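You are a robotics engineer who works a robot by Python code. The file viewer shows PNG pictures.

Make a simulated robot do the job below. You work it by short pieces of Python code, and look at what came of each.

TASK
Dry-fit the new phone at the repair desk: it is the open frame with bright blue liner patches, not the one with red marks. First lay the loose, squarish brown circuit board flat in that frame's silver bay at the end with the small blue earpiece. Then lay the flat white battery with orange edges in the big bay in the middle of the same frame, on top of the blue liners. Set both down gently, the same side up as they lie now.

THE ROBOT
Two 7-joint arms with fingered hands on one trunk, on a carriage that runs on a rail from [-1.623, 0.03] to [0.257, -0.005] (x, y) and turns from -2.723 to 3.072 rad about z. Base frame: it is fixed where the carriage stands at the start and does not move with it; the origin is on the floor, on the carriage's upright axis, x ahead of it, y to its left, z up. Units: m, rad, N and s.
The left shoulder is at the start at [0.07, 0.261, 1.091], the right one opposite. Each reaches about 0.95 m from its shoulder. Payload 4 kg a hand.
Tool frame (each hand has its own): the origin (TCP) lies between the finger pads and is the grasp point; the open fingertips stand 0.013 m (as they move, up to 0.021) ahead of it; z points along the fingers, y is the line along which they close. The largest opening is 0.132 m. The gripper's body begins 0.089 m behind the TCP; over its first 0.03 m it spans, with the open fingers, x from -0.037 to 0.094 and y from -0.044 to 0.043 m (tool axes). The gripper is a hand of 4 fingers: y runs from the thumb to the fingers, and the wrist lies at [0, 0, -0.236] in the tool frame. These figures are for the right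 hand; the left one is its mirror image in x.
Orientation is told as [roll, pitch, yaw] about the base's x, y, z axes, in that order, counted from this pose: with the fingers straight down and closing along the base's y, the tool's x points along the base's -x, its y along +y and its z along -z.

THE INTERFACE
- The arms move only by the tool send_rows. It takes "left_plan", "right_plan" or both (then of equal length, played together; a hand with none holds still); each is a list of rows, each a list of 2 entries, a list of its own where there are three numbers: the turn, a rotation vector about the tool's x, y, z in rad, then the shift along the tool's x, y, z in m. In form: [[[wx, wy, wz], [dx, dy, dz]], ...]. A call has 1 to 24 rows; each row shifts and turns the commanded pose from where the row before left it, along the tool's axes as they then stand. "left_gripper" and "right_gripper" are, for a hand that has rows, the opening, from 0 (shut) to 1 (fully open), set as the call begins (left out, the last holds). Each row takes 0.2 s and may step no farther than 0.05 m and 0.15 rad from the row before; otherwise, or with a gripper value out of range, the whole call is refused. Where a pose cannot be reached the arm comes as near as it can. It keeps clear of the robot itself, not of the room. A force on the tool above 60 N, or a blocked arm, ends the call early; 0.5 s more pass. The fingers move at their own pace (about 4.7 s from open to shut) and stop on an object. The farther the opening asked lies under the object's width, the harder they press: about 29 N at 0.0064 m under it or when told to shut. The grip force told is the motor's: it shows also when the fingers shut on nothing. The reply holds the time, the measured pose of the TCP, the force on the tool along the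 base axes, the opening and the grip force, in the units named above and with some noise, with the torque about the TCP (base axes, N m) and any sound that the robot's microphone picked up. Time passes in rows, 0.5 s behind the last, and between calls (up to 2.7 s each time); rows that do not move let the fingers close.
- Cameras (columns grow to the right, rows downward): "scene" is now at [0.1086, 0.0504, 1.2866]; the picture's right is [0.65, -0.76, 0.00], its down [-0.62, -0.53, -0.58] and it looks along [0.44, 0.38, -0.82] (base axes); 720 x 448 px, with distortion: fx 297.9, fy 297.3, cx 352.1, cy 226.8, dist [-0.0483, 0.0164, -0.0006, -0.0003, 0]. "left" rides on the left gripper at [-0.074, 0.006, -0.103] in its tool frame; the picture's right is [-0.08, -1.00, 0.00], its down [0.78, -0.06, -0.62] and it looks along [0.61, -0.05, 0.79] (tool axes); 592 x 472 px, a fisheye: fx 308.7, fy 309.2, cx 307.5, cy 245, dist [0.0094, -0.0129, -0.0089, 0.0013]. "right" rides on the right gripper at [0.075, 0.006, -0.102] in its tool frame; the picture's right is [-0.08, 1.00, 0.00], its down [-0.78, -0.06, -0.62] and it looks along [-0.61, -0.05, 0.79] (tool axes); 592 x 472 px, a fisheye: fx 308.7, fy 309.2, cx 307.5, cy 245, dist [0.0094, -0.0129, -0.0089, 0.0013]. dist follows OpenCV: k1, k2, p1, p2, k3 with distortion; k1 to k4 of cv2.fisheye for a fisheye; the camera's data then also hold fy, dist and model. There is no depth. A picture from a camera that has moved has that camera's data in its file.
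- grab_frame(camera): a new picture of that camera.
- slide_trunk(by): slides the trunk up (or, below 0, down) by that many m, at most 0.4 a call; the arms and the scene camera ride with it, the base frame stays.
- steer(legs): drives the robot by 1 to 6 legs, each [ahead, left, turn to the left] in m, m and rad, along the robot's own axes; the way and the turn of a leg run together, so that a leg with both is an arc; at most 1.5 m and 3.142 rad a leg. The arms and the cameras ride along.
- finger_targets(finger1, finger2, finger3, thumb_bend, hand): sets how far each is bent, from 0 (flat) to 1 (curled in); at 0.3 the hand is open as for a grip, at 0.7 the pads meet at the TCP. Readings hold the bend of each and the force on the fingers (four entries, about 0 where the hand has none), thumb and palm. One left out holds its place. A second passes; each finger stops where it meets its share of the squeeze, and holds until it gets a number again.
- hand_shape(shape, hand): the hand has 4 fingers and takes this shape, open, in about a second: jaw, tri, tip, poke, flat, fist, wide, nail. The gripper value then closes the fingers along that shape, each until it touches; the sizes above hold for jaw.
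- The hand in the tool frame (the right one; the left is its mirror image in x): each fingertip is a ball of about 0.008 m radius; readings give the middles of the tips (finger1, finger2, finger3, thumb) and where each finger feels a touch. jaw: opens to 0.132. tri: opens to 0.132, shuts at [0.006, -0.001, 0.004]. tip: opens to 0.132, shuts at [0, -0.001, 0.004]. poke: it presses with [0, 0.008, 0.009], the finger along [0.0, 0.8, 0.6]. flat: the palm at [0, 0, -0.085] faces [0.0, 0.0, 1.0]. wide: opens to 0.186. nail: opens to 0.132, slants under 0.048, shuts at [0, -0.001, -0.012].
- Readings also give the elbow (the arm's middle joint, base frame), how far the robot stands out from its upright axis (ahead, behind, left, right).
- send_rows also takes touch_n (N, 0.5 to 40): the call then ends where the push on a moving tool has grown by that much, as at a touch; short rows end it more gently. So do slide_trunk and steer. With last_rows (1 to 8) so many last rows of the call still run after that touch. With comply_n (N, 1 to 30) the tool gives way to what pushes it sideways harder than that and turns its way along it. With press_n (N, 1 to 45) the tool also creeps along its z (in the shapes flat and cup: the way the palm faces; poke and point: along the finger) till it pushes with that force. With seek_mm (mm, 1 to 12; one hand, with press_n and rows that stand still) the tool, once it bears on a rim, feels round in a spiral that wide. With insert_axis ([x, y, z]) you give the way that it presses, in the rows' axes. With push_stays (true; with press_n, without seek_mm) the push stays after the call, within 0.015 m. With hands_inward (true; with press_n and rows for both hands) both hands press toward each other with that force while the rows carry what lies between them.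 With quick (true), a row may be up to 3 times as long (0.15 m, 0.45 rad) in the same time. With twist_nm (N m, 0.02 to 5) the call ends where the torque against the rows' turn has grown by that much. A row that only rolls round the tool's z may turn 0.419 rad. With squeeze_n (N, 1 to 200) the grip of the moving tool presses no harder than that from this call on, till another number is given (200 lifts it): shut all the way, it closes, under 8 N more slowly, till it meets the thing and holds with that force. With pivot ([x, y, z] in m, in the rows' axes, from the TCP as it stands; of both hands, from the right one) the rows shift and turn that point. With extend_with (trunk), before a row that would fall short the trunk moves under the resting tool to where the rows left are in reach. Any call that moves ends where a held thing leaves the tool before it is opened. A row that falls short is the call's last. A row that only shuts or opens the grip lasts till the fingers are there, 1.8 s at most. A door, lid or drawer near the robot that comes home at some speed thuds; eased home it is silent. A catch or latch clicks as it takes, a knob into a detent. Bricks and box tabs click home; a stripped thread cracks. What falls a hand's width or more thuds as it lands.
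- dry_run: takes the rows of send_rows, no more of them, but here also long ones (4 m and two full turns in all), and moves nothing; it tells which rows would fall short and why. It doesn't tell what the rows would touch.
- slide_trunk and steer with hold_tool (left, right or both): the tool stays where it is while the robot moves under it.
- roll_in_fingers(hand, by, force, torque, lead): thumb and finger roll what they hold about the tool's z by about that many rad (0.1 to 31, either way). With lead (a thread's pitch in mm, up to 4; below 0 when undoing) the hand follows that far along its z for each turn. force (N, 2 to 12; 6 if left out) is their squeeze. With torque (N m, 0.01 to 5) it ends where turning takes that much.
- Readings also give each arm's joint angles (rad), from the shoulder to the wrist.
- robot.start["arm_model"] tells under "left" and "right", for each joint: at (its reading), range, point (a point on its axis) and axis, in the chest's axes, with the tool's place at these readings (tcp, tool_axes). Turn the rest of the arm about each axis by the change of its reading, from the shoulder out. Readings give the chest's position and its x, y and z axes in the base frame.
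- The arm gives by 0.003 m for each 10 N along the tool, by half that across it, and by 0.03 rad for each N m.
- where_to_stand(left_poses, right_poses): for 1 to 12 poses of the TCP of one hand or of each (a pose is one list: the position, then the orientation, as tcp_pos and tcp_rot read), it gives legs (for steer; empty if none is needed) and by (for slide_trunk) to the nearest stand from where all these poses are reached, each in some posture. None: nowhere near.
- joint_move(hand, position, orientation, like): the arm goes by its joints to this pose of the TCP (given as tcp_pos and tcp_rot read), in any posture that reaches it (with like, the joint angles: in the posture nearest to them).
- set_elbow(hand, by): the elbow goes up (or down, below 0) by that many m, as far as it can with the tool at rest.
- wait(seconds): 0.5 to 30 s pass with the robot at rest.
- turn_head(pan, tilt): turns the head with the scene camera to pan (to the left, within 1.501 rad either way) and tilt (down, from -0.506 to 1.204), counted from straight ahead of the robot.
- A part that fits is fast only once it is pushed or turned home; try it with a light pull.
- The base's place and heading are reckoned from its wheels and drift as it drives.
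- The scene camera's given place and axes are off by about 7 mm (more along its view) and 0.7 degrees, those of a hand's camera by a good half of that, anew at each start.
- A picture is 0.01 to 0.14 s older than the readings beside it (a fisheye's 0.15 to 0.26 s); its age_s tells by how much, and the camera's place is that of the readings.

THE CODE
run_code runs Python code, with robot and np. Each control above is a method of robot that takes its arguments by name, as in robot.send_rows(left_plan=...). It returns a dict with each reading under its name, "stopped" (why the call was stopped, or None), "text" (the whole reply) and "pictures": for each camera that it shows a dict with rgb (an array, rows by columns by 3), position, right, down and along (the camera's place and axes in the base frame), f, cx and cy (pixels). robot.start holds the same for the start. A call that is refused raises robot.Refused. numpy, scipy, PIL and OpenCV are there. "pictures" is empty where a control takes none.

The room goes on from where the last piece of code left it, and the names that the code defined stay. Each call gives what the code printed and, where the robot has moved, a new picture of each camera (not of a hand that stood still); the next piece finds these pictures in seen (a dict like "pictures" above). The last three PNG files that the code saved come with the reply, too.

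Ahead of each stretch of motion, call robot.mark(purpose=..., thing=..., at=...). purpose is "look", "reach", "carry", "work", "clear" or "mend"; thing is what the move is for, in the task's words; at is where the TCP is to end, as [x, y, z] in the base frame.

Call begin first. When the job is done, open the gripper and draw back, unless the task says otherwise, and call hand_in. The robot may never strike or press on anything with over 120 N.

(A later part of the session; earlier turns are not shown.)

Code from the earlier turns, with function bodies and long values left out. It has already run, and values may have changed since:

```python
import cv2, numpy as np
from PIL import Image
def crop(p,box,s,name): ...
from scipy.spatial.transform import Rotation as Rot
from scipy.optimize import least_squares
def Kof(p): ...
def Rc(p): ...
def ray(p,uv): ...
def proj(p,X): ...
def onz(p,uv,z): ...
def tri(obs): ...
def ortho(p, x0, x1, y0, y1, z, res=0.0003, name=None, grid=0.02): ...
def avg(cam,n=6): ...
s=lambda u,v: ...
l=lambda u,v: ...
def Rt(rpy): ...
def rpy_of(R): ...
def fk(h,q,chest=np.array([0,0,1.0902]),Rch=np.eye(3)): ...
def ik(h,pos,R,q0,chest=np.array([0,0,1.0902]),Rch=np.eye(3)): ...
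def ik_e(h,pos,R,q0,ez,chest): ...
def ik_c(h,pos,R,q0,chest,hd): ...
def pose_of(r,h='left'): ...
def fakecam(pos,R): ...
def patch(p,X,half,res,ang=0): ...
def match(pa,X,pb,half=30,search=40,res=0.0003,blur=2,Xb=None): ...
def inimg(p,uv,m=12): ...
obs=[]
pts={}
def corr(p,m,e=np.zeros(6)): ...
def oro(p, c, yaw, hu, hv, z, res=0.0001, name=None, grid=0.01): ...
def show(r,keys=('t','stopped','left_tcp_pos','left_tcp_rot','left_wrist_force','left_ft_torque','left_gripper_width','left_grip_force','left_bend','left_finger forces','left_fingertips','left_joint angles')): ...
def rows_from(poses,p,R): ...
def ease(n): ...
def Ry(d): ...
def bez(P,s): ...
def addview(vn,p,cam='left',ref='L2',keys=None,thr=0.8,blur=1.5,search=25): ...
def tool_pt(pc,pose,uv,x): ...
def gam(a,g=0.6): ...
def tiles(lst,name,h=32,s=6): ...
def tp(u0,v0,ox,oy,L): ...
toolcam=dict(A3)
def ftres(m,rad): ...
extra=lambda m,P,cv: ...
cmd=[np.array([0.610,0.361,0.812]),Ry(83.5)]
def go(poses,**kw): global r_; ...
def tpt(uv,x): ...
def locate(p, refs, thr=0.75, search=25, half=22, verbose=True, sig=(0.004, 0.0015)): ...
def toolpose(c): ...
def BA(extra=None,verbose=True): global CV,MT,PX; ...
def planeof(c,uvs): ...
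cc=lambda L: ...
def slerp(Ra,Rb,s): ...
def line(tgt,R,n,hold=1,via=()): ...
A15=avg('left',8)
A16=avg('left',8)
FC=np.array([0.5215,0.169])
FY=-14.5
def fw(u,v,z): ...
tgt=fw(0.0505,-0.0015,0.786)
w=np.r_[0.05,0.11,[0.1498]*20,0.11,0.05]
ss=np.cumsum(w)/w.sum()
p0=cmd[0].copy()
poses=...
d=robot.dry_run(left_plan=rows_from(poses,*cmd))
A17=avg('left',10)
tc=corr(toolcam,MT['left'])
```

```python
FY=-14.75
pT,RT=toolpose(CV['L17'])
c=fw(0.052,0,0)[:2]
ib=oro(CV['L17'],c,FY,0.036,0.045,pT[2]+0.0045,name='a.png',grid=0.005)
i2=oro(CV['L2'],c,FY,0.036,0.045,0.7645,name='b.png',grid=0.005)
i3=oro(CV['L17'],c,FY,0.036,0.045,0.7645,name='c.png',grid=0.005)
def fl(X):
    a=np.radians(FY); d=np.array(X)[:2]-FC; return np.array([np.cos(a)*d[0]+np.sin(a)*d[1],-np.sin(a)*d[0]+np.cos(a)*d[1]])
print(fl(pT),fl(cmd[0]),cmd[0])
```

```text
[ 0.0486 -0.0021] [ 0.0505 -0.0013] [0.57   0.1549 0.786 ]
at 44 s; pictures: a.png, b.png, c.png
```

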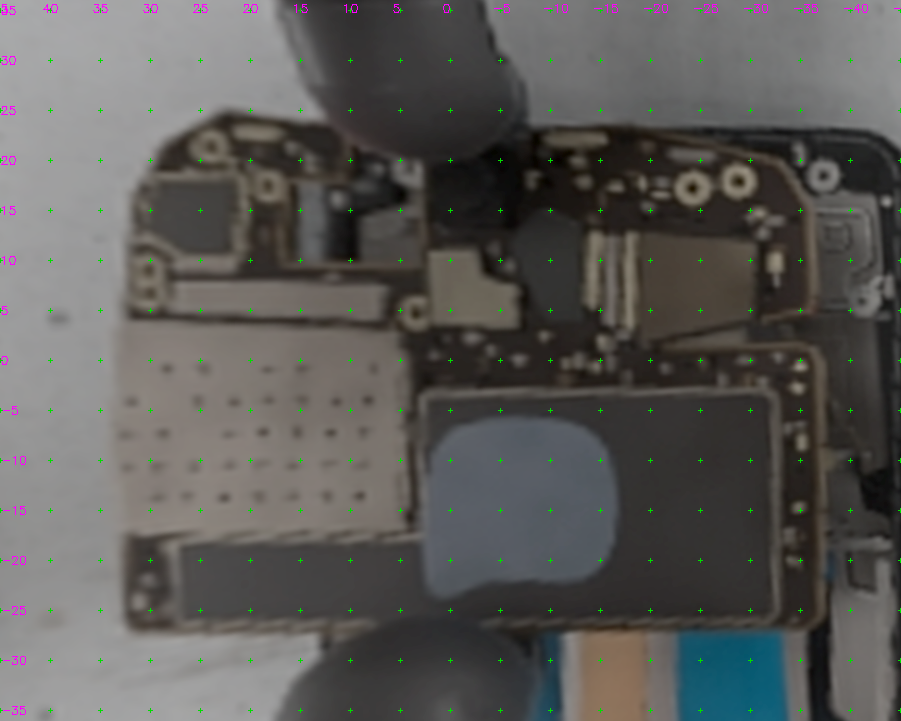

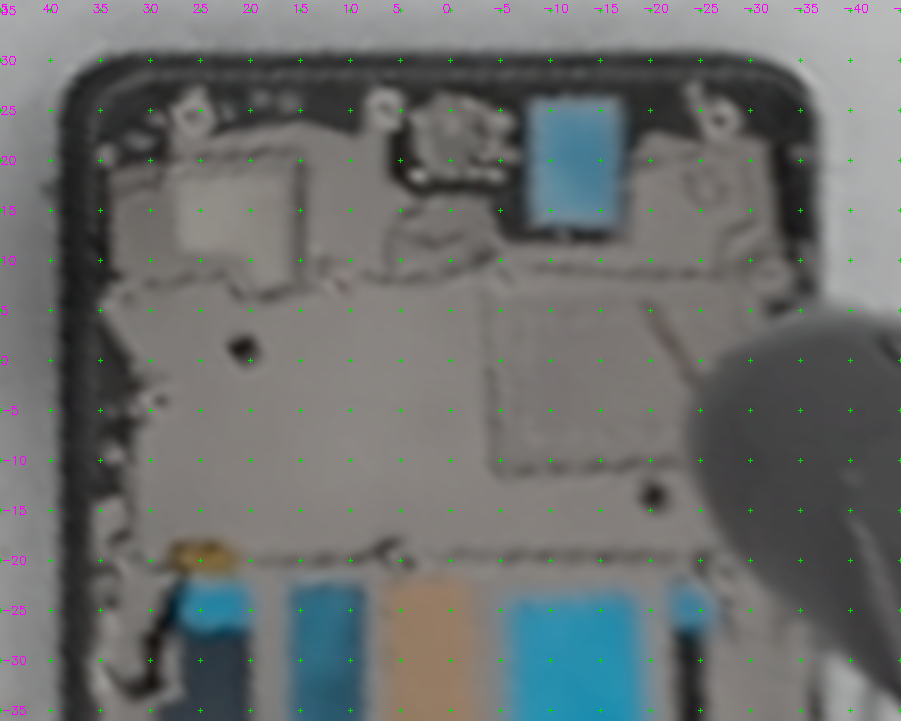

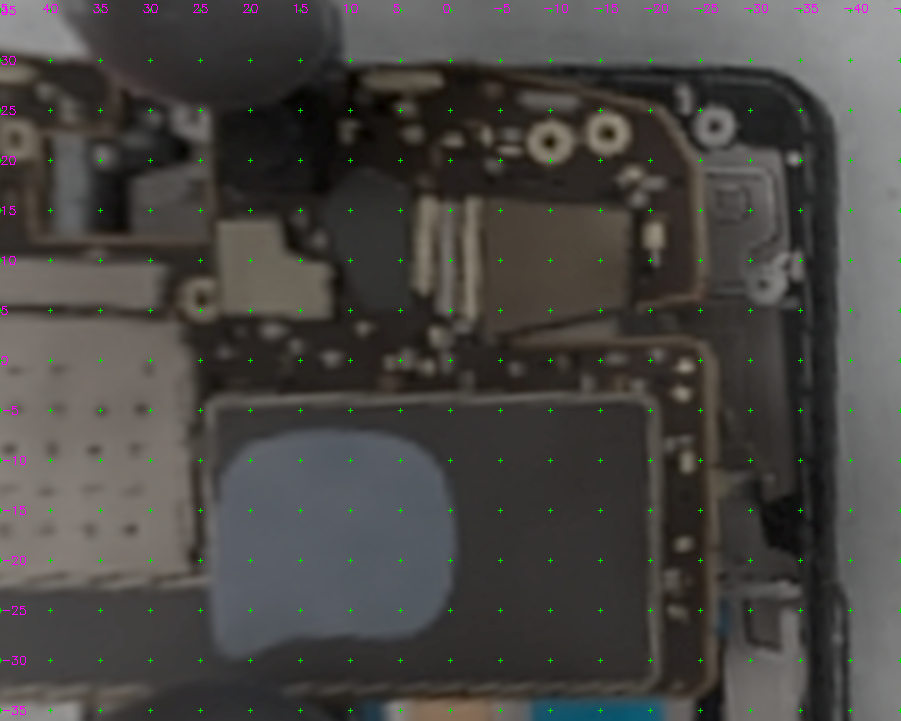

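```python
robot.mark(purpose="carry",thing="circuit board",at=[float(a) for a in fw(0.0515,0.001,0.763)])
Rb=Rt([0.005,0,np.radians(-104.6)])
r_=go(line(fw(0.0523,0.0014,0.771),Rb,4,hold=0),touch_n=3)
if r_['stopped'] is None:
    r18=robot.finger_targets(finger1=0.0,finger3=0.0,hand='left'); show(r18)
A18=avg('left',8)
crop(gam(A18['rgb'],0.6),(215,125,555,325),4,'c.png')
```

```text
t 45.7
stopped None
left_tcp_pos [0.5717, 0.1577, 0.769]
left_tcp_rot [0.006, 0.002, -1.827]
left_wrist_force [0.0, 0.3, 1.1]
left_ft_torque [-0.02, 0.02, -0.06]
left_gripper_width 0.0415
left_grip_force 4.5
left_bend [0.19, 0.61, 0.2, 0.44]
left_finger forces [0.0, 8.3, 0.0, 0.0, 10.6, 0.0]
left_fingertips [[-0.0227, 0.0862, -0.0007], [-0.0006, 0.0302, -0.0119], [0.0228, 0.085, 0.0005], [-0.0001, -0.03, -0.0128]]
left_joint angles [1.536, 0.702, -1.775, 1.95, -1.684, 1.367, -2.136]
>> left_touch: [-, [0.0023, 0.0265, -0.0024], -, [-0.0006, -0.0246, -0.0038]]
>> left joints allow a turn about the tool's z of: [0.873, -5.236]
t 46.6
stopped None
left_tcp_pos [0.5717, 0.1575, 0.7694]
left_tcp_rot [0.006, 0.0, -1.829]
left_wrist_force [-1.2, -0.3, -0.3]
left_ft_torque [-0.02, -0.01, 0.0]
left_gripper_width 0.1118
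left_grip_force 8.1
left_bend [0.11, 0.61, 0.11, 0.43]
left_finger forces [0.0, 7.3, 0.0, 0.1, 8.6, 0.1]
left_fingertips [[-0.0224, 0.0934, -0.0053], [-0.0006, 0.0302, -0.0119], [0.0229, 0.0927, -0.0057], [-0.0001, -0.03, -0.0128]]
left_joint angles [1.538, 0.702, -1.775, 1.95, -1.684, 1.367, -2.138]
>> left_mean force: [-0.37, 0.32, -0.17]
>> left_touch: [-, [0.0025, 0.026, -0.0024], -, [-0.0005, -0.0243, -0.0039]]
at 47 s; pictures: scene, left, c.png
```

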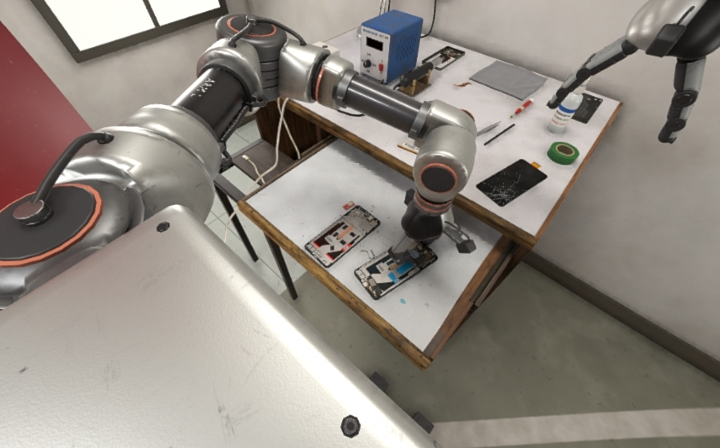

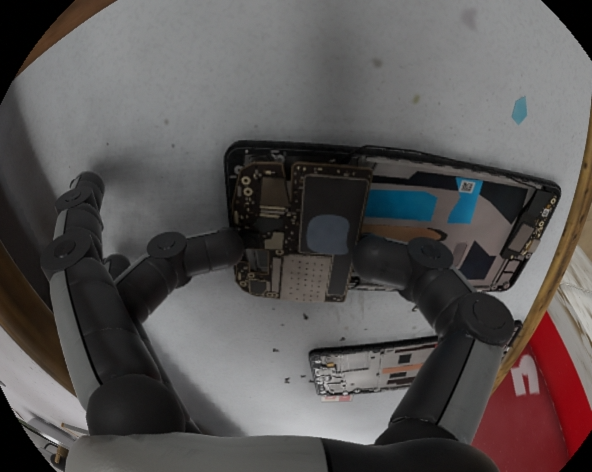

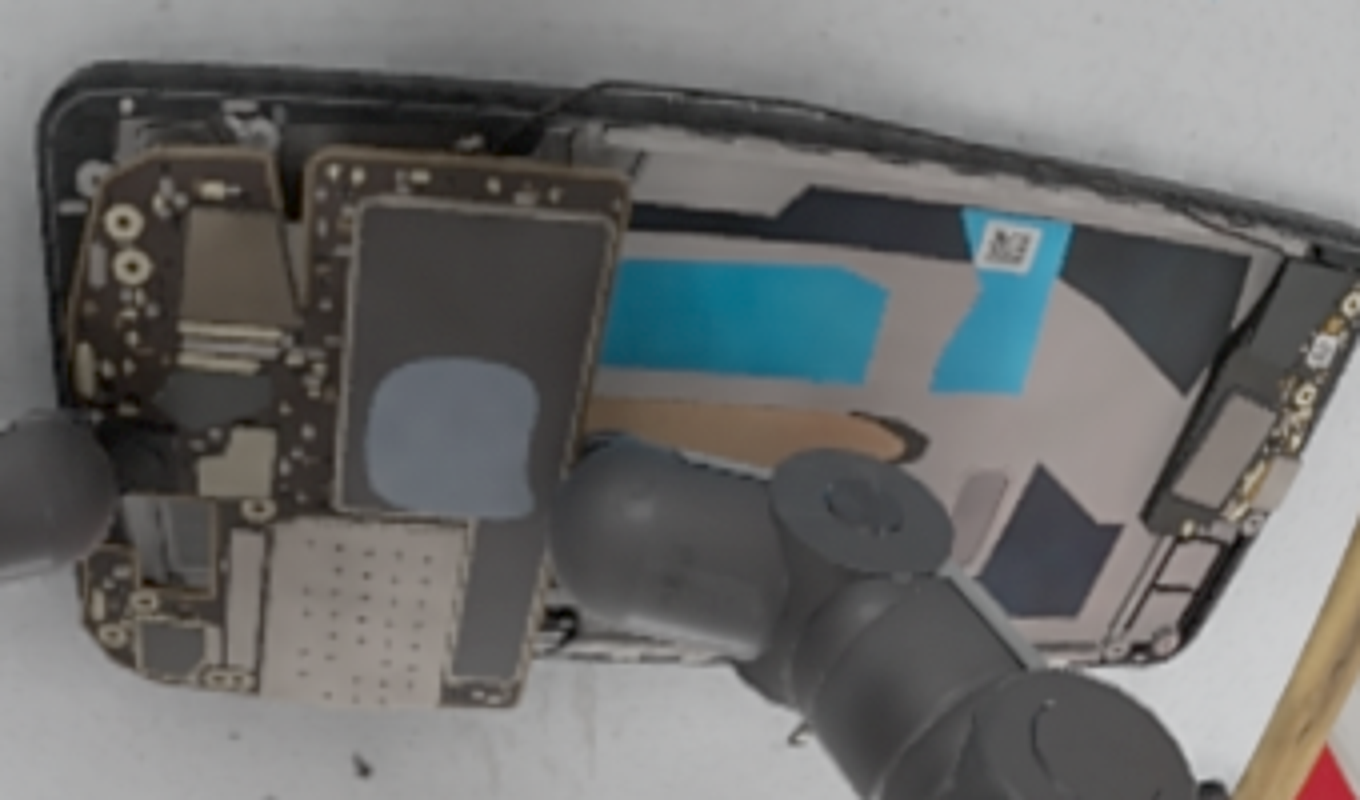

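```python
A18=avg('left',10)
L17=CV['L17']
refsF=[(L17,fw(u,v,z)) for u,v,z in [(-0.018,0.002,0.7628),(-0.021,-0.026,0.763),(-0.017,-0.007,0.763),(-0.007,-0.019,0.763),(-0.063,-0.015,0.764),(-0.075,-0.024,0.764),(-0.054,-0.012,0.7625),(0.006,-0.028,0.7625),(-0.066,0.03,0.764)]]
refsT=[(L17,onz(L17,uv,0.7597)[0]) for uv in [(499,108),(403,98),(368,65),(451,24),(179,114),(273,333),(283,365)]]
C18=locate(A18,refsF+refsT,thr=0.8); p,R=toolpose(C18); print(p,fl(p),np.degrees(rpy_of(R)))
oro(C18,c,FY,0.036,0.045,p[2]+0.0045,name='a.png',grid=0.005)
oro(C18,c,FY,0.036,0.045,0.7645,name='b.png',grid=0.005);
```

```text
locate 15 [-0.0008 -0.0002 -0.0093 -0.0011  0.0005 -0.0003] [0.1 0.1 0.1 0.2 0.2 0.1 0.5 0.2 0.1 0.1 0.3 0.8 0.1 0.3 0.1]
[0.5701 0.1563 0.77  ] [0.0503 0.0001] [   0.3453   -0.105  -105.3591]
at 47 s; pictures: a.png, b.png
```

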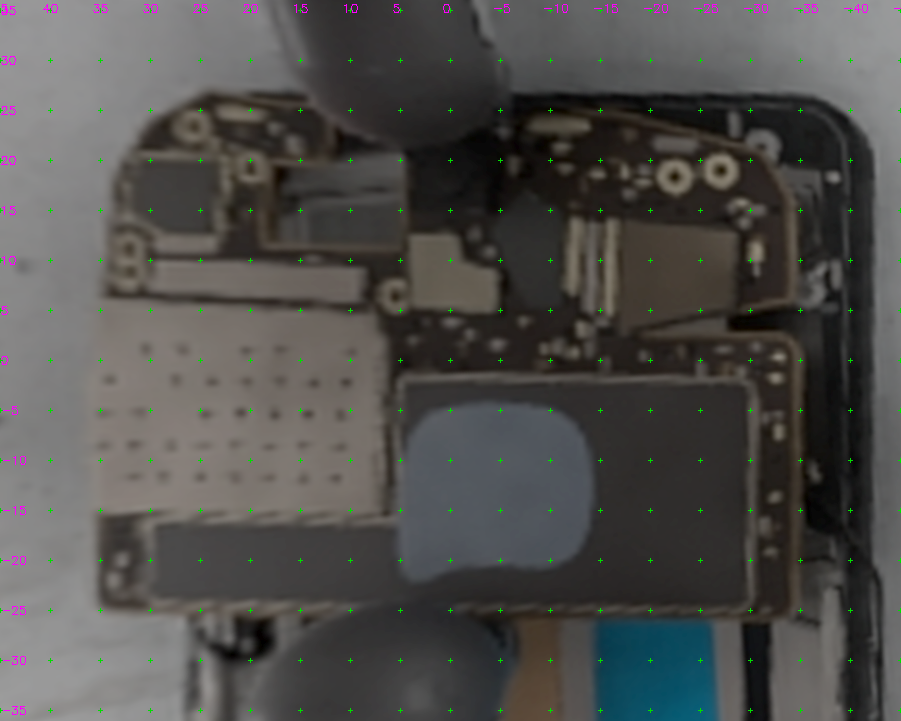

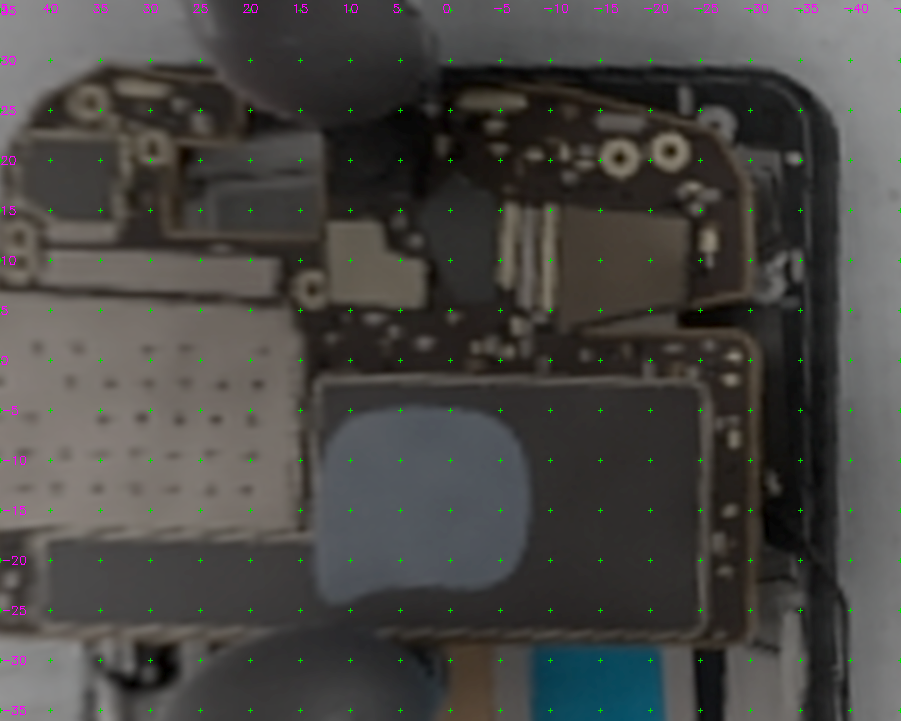

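```python
Rb=Rt([0.005,0,np.radians(-104.15)])
zs=[0.769,0.767,0.7655,0.7645,0.7637,0.763,0.7623,0.7616,0.761,0.7604,0.7598]
r19=go([(fw(0.0524,0.0019,z),Rb) for z in zs],touch_n=2)
A19=avg('left',10)
C19=locate(A19,refsT,thr=0.8); p,R=toolpose(C19); print('tray',p,fl(p),np.degrees(rpy_of(R)))
C19=locate(A19,refsF+refsT,thr=0.8); p,R=toolpose(C19); print(p,fl(p),np.degrees(rpy_of(R)))
oro(C19,c,FY,0.036,0.045,p[2]+0.0045,name='a.png',grid=0.005)
crop(gam(A19['rgb'],0.6),(205,130,425,320),5,'c.png')
```

```text
t 48.6
stopped stopped in row 7 (left hand): the force on the tool changed by as much as was asked; the commanded pose now lies on the row's line, as far along as the tool got
left_tcp_pos [0.5723, 0.1576, 0.7641]
left_tcp_rot [0.004, -0.001, -1.82]
left_wrist_force [-0.1, 0.6, 1.9]
left_ft_torque [-0.01, 0.03, -0.01]
left_gripper_width 0.1131
left_grip_force 8.7
left_bend [0.09, 0.61, 0.1, 0.43]
left_finger forces [0.0, 9.3, 0.0, 0.0, 7.8, 0.1]
left_fingertips [[-0.0229, 0.0967, -0.007], [-0.0006, 0.0302, -0.0119], [0.0233, 0.0951, -0.0069], [-0.0003, -0.0301, -0.0132]]
left_joint angles [1.525, 0.702, -1.778, 1.944, -1.695, 1.36, -2.133]
>> left_touch: [-, [0.002, 0.0274, -0.0031], -, [0.0019, -0.0242, -0.0048]]
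>> left joints allow a turn about the tool's z of: [0.873, -5.236]
>> stopped in row 7 (left hand): the force on the tool changed by as much as was asked; the commanded pose now lies on the row's line, as far along as the tool got
locate 7 [-0.0019  0.0004 -0.0093 -0.0003  0.0006 -0.001 ] [0.2 0.3 0.3 1.2 0.1 0.2 0. ]
tray [0.5707 0.157  0.7636] [0.0506 0.0009] [   0.2326   -0.1999 -104.8628]
locate 15 [-0.0022 -0.0005 -0.0096 -0.0004  0.0007 -0.001 ] [0.4 0.2 0.3 0.3 0.2 0.1 0.1 0.1 0.1 0.2 0.2 1.4 0.2 0.2 0.1]
[0.5707 0.157  0.7636] [0.0506 0.0009] [   0.2901   -0.2052 -104.8812]
at 49 s; pictures: scene, left, a.png, c.png
```

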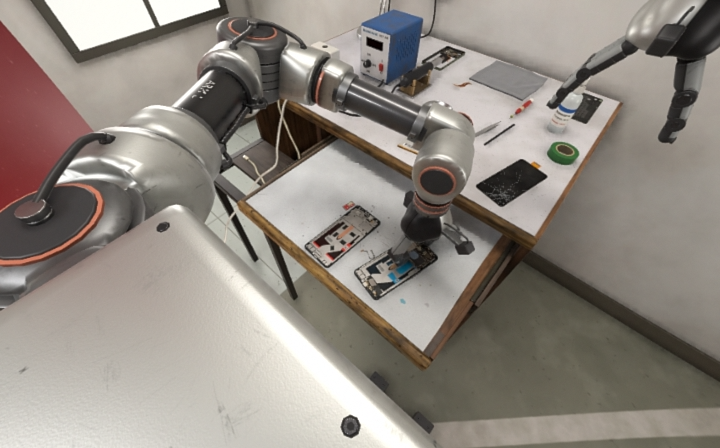

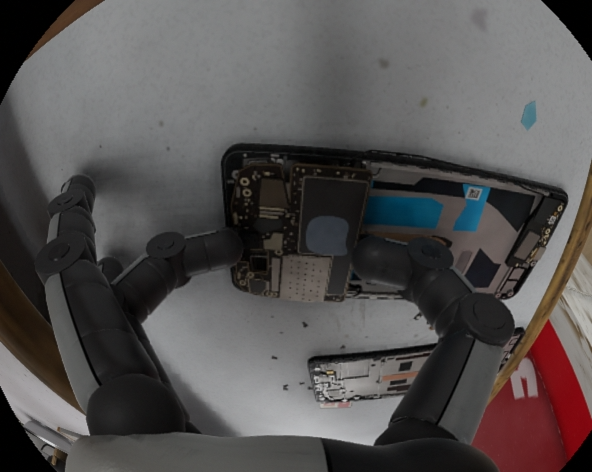

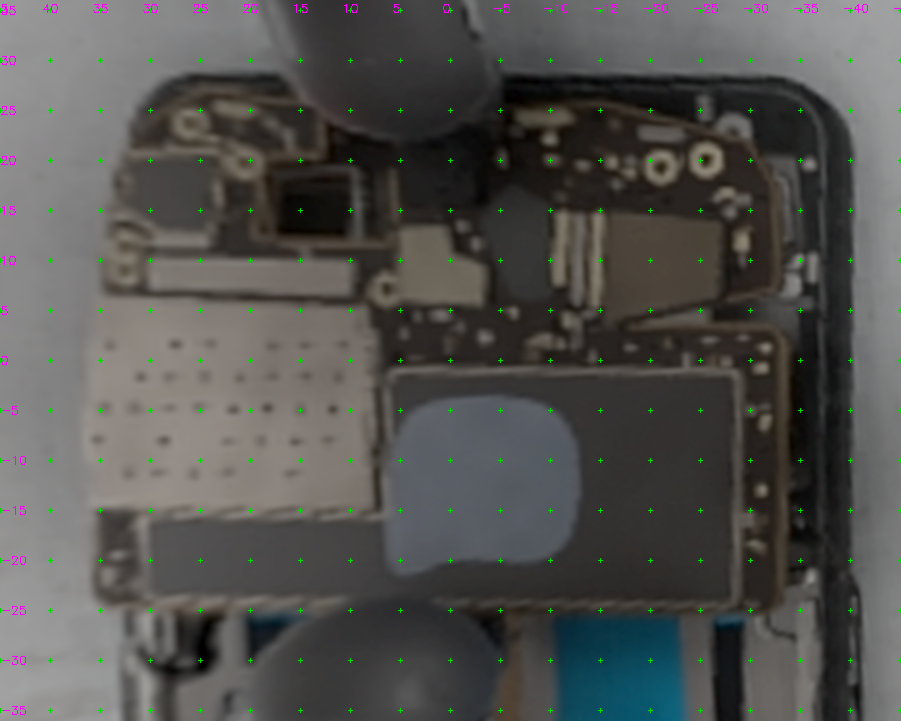

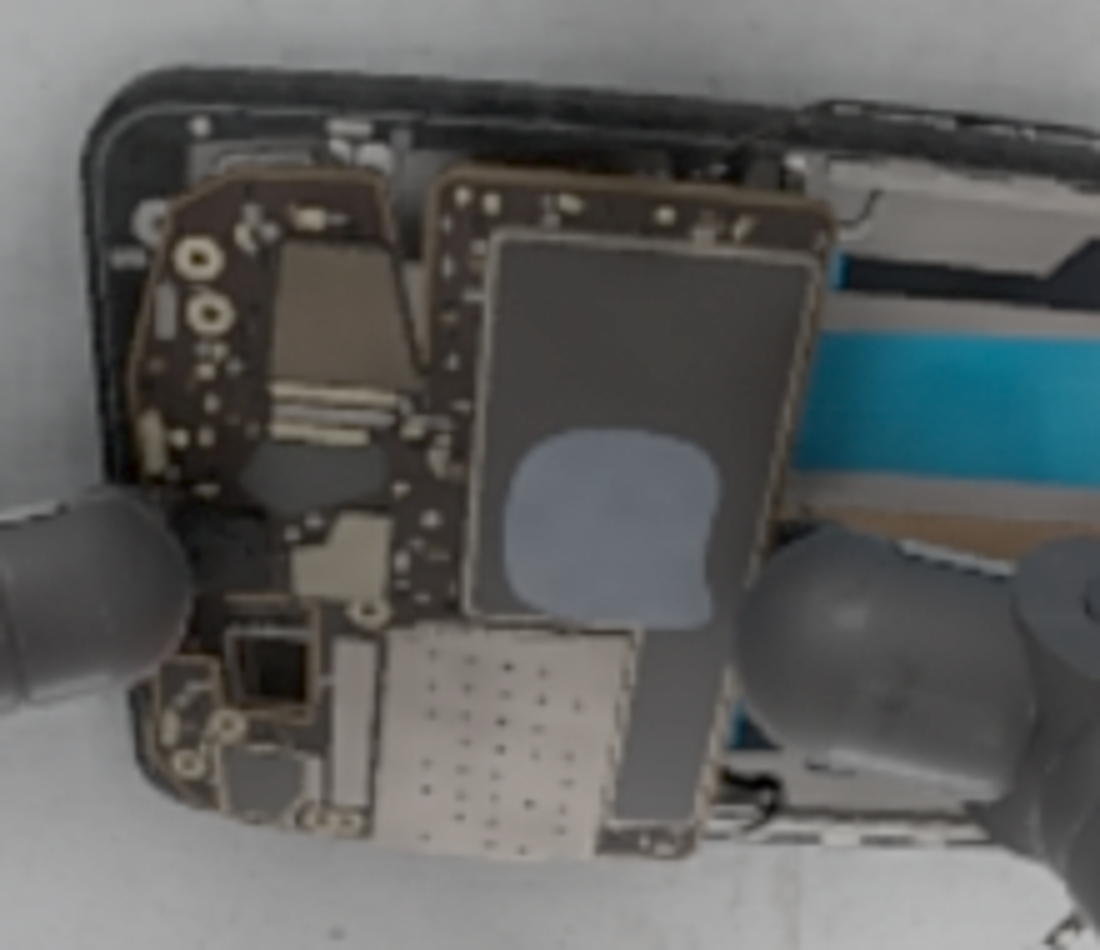

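```python
print(r19['left_shape'])
cmd[0]=fw(0.0524,0.0019,0.7638)
robot.mark(purpose="clear",thing="circuit board",at=[float(a) for a in fw(0.0524,0.0015,0.7642)])
r20=go([(fw(0.0524,0.0015,0.7642),Rb)]*6,left_gripper=0.048/0.132,touch_n=5)
A20=avg('left',10)
C20=locate(A20,refsT,thr=0.8); p,R=toolpose(C20); print('tray',p,fl(p),np.degrees(rpy_of(R)))
C20=locate(A20,refsF+refsT,thr=0.8); p,R=toolpose(C20); print(p,fl(p),np.degrees(rpy_of(R)))
oro(C20,c,FY,0.036,0.045,0.7655,name='a.png',grid=0.005)
crop(gam(A20['rgb'],0.6),(205,130,425,320),5,'c.png')
```

```text
fingers
t 50.6
stopped None
left_tcp_pos [0.5724, 0.1576, 0.764]
left_tcp_rot [0.004, 0.0, -1.82]
left_wrist_force [0.1, -0.8, 0.3]
left_ft_torque [-0.02, -0.01, 0.0]
left_gripper_width 0.0488
left_grip_force 0.1
left_bend [0.03, 0.59, 0.02, 0.42]
left_finger forces [0.0, 0.1, 0.1, 0.0, 0.0, 0.0]
left_fingertips [[-0.0231, 0.0992, -0.0092], [-0.0004, 0.0324, -0.0106], [0.0228, 0.0991, -0.0103], [0.0, -0.0328, -0.0119]]
left_joint angles [1.525, 0.7, -1.778, 1.944, -1.695, 1.36, -2.131]
>> left_mean force: [0.23, -0.15, -0.08]
>> left joints allow a turn about the tool's z of: [0.873, -5.236]
locate 7 [-0.0017  0.0003 -0.0093 -0.0004  0.0006 -0.001 ] [0.2 0.2 0.3 1.2 0.  0.2 0.1]
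tray [0.5706 0.157  0.7637] [0.0506 0.0009] [   0.2584   -0.1121 -104.8529]
locate 15 [-0.0021 -0.001  -0.0095 -0.0006  0.0006 -0.001 ] [0.3 0.3 0.2 0.4 0.3 0.1 0.1 0.1 0.1 0.1 0.2 1.3 0.1 0.2 0. ]
[0.5706 0.157  0.7637] [0.0506 0.0009] [   0.3345   -0.1167 -104.867 ]
at 51 s; pictures: scene, left, a.png, c.png
```

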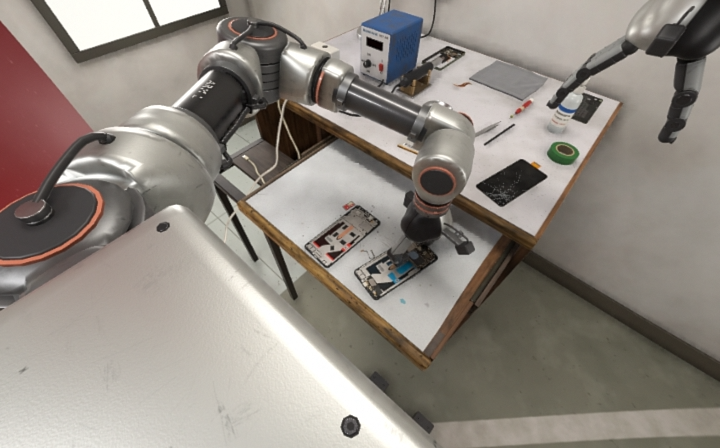

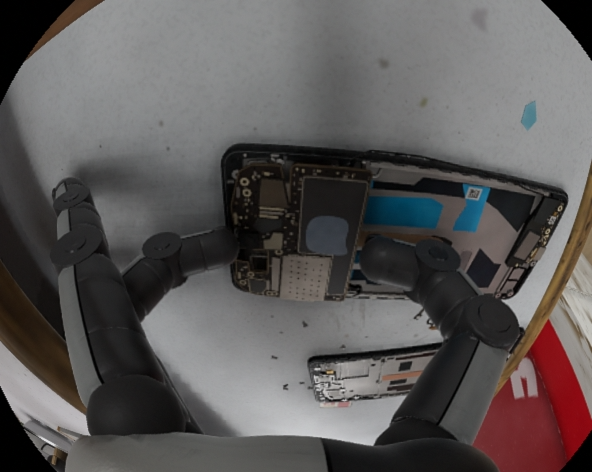

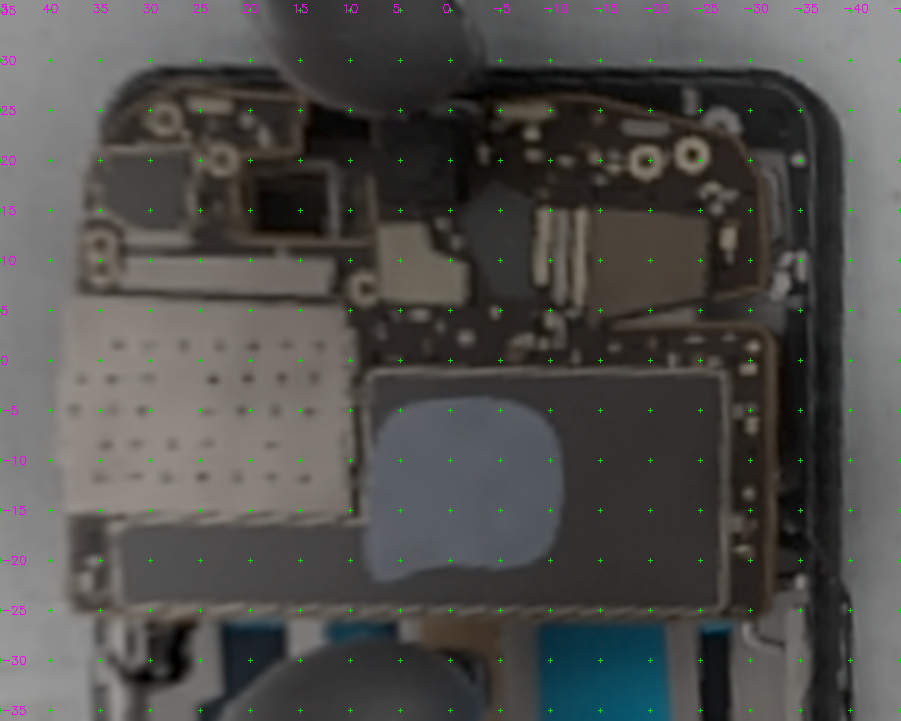

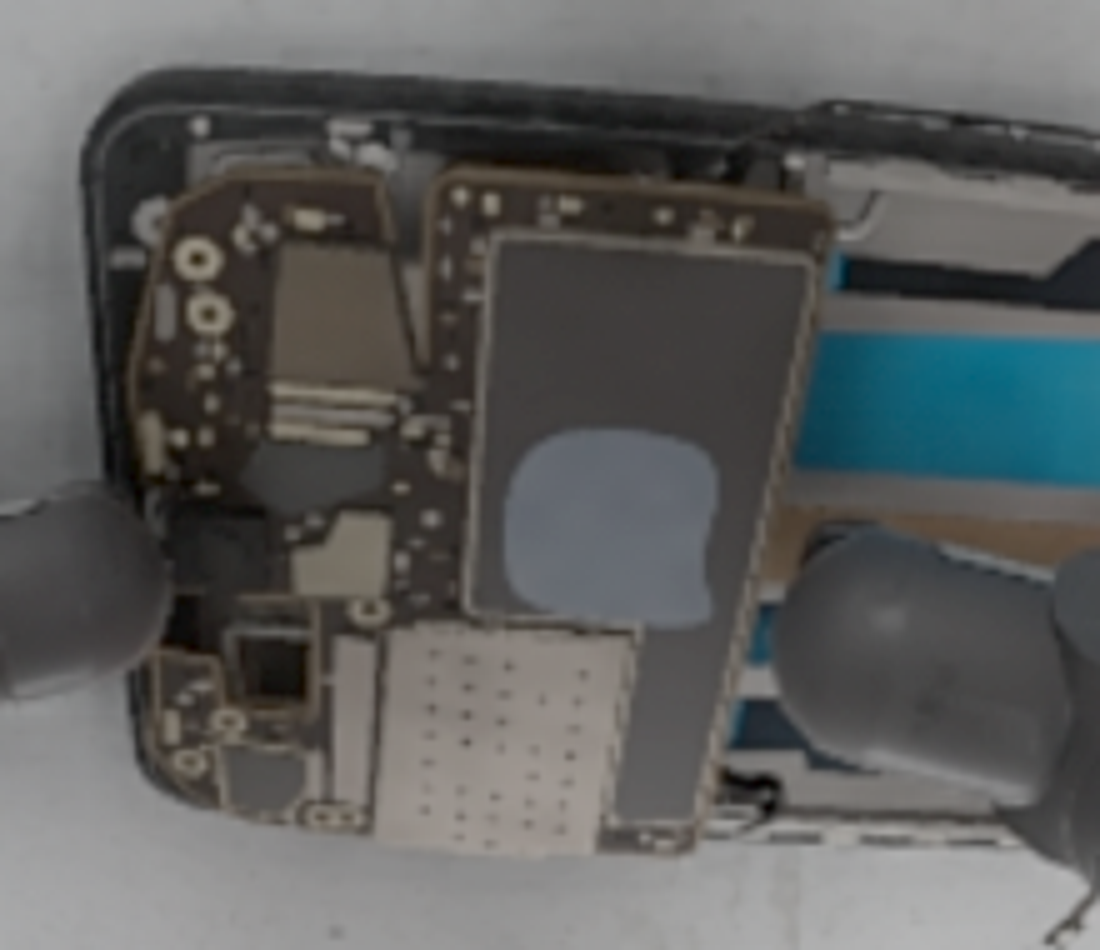

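```python
L6=CV['L6']
im=cv2.resize(gam(L6['rgb'][150:300,230:385]),None,fx=6,fy=6,interpolation=cv2.INTER_CUBIC); 
bf=[((252.5,174.5),0),((254.5,185),0),((242.5,210),0),((283.5,244),0),((255,274.5),0),((247.5,281),0),((274,290.5),0),((274,167),0),((303,163),0),((324,163),0),((354,168),0),((368,166),0),((343,289),0),((292,202),0),((310,171),1),((366,174),1),((305,243),1),((315,212),1),((346,212),1),((316,241),1),((333,249),1),((294,220),0)]
BP=np.array([onz(L6,uv,0.7613+0.0013*k)[0] for uv,k in bf])
for (u,v),k in bf: cv2.circle(im,(int((u-230+.5)*6),int((v-150+.5)*6)),4,(0,255,0) if k==0 else (255,0,0),1)
Image.fromarray(im).save('b.png')
BC=np.array([BP[:,0].mean(),BP[:,1].mean(),0.7613])
def movecam(cam,R,t):  # camera as seen from the board's first place, board moved by X->R(X-BC)+t
    q=dict(cam); q['position']=R.T@(cam['position']-t)+BC; M=R.T@Rc(cam); q['right'],q['down'],q['along']=M.T; return q
def boardpose(cams,x0,thr=0.7,search=(30,10)):
    x=np.array(x0,float)
    for srch in search:
        R=Rot.from_euler('zyx',x[:3]).as_matrix(); O=[]
        for ci,cam in enumerate(cams):
            q=movecam(cam,R,x[3:])
            for X in BP:
                u,v=match(L6,X,q,half=25,search=srch,res=0.00015,blur=1.0)
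                if v>thr: O.append((ci,X,u))
        def f(x):
            R=Rot.from_euler('zyx',x[:3]).as_matrix()
            return np.concatenate([proj(cams[ci],R@(X-BC)+x[3:])[0]-u for ci,X,u in O])
        s=least_squares(f,x,loss='soft_l1',f_scale=0.3,x_scale=[.01]*3+[.001]*3); x=s.x
    sd=np.sqrt(np.diag(np.linalg.inv(s.jac.T@s.jac)))*0.25
    R=Rot.from_euler('zyx',x[:3]).as_matrix()
    print(len(O),'res',np.median(abs(s.fun)).round(2),'ang',np.degrees(x[:3]),np.degrees(sd[:3]),'t',x[3:],sd[3:])
    for i in [0,5,11,12]:
        W=R@(BP[i]-BC)+x[3:]; print(i,(fl(W)*1000).round(1),W[2].round(4))
    return x
A20=avg('left',12); C20=locate(A20,refsF+refsT,thr=0.8)
p6,R6=toolpose(L6); 
x0=np.r_[np.radians(-188.3),0,0,fw(0.053,-0.005,0.7678)]
xb=boardpose([C20],x0,search=(50,20,10))
xb18=boardpose([C18],xb+np.r_[0,0,0,0,-0.0005,0.0065],search=(30,10))
```

```text
locate 15 [-0.0021 -0.0009 -0.0095 -0.0006  0.0006 -0.001 ] [0.4 0.3 0.2 0.4 0.3 0.1 0.1 0.1 0.1 0.1 0.2 1.3 0.1 0.2 0. ]
16 res 0.13 ang [-187.7212    1.347    -1.6007] [0.083  0.2302 0.1676] t [0.5702 0.1493 0.7671] [0.     0.0001 0.0002]
0 [ 72.1 -25. ] 0.7674
5 [76.3 32.8] 0.7654
11 [ 28.6 -32. ] 0.7683
12 [28.2 34.8] 0.7661
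15 res 0.1 ang [-188.3502    0.3567   -0.0239] [0.0832 0.2279 0.1979] t [0.5694 0.1488 0.7728] [0.0001 0.0001 0.0002]
0 [ 71.2 -26. ] 0.7727
5 [76.  31.8] 0.7726
11 [ 27.6 -32.5] 0.773
12 [27.9 34.4] 0.7728
at 51 s; pictures: b.png
```

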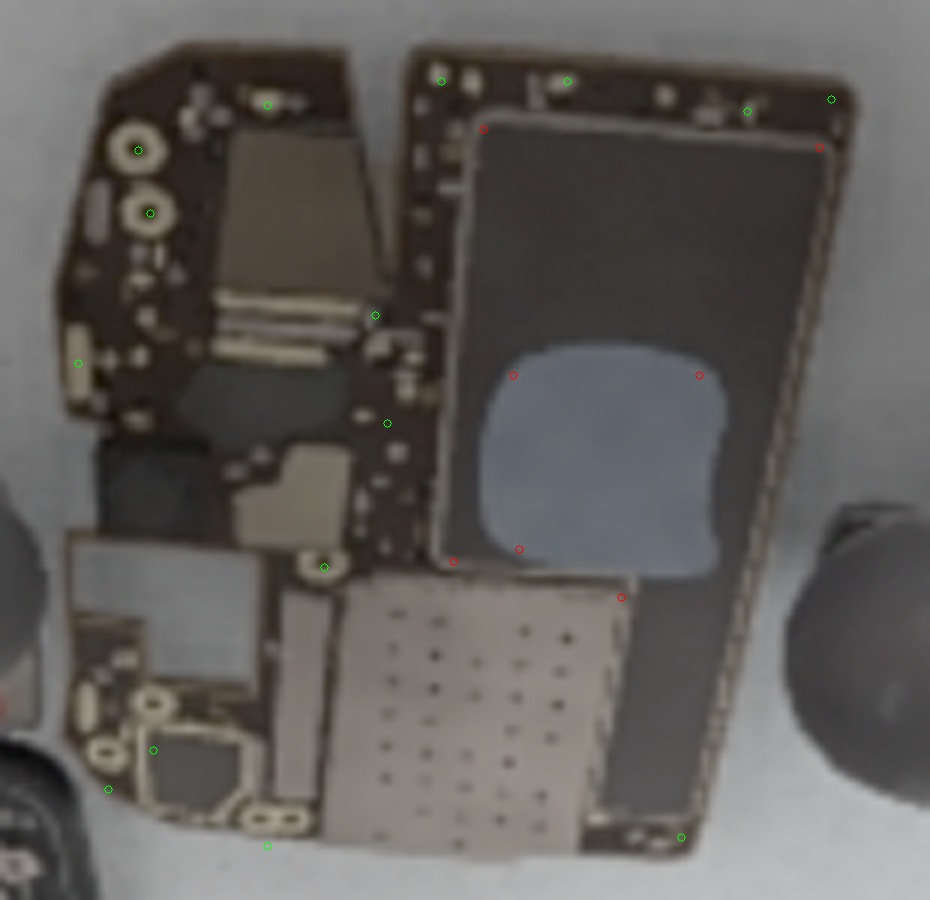

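```python
def zoom(p,X,hw=45,hh=26,s=7,g=0.45):
    u,v=proj(p,X)[0]; M=np.array([[1/s,0,u-hw],[0,1/s,v-hh]])
    return gam(cv2.warpAffine(p['rgb'],M,(int(2*hw*s),int(2*hh*s)),flags=cv2.INTER_LANCZOS4|cv2.WARP_INVERSE_MAP),g)
X=fw(0.035,-0.032,0.765)
Image.fromarray(np.vstack([np.hstack([zoom(L17,X),zoom(C18,X)]),np.hstack([zoom(C20,X),zoom(CV['L3'],X,22.5,13,14,0.7)]),np.hstack([zoom(CV['R0'],X,22.5,13,14,1),zoom(CV['L8'],X,22.5,13,14,0.7)])])).save('a.png')
X=fw(0.02,0,0.763)
Image.fromarray(np.vstack([zoom(CV['L3'],X,70,28,8,0.7),zoom(CV['L8'],X,70,22,8,0.7),zoom(CV['L6'],X,70,20,8,0.7)])).save('b.png')
```

```text
at 51 s; pictures: a.png, b.png
```

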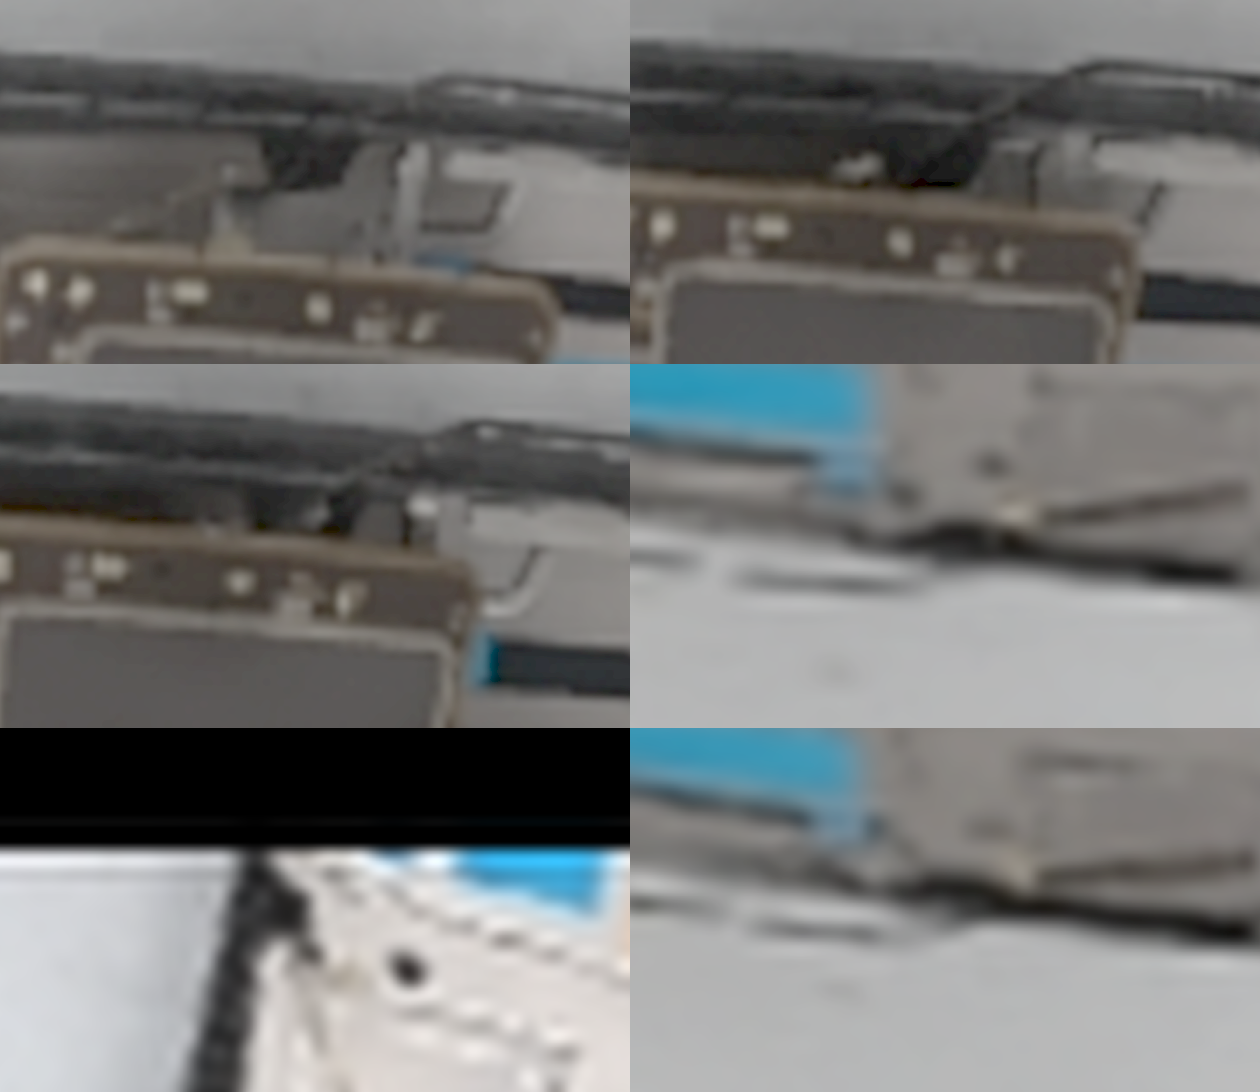

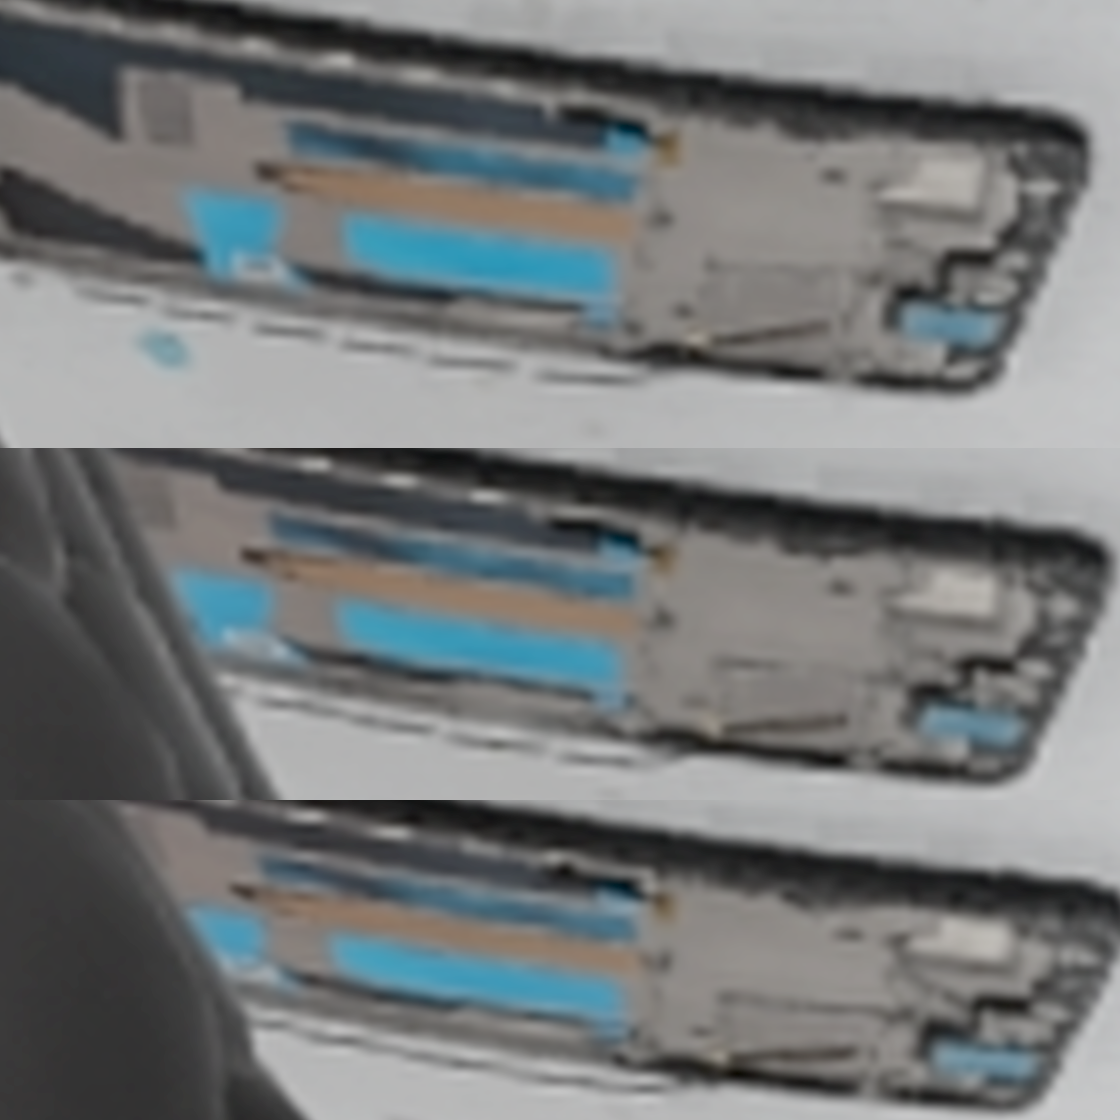

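```python
oro(CV['R1'],(0.79,0.312),7,0.052,0.045,0.8353,res=0.00015,name='a.png')
oro(CV['L3'],(0.79,0.312),7,0.052,0.045,0.8353,res=0.00015,name='b.png')
oro(C20,FC,FY,0.088,0.046,0.764,res=0.00016,name='c.png');
for nm,cam,a,b in [('L8',CV['L8'],cc([(428,793),(280,982)]),cc([(417,777),(273,968)]))]:
    T=onz(cam,a,0.8353); print(T,np.linalg.norm(T[0]-T[1]))
    for z in [0.830,0.831,0.832]: print(z,onz(cam,b,z))
```

```text
[[0.7463 0.3445 0.8353]
 [0.7535 0.2824 0.8353]] 0.06251094709953482
0.83 [[0.7501 0.3413 0.83  ]
 [0.7572 0.2774 0.83  ]]
0.831 [[0.7479 0.343  0.831 ]
 [0.7549 0.2802 0.831 ]]
0.832 [[0.7457 0.3446 0.832 ]
 [0.7526 0.283  0.832 ]]
at 51 s; pictures: a.png, b.png, c.png
```

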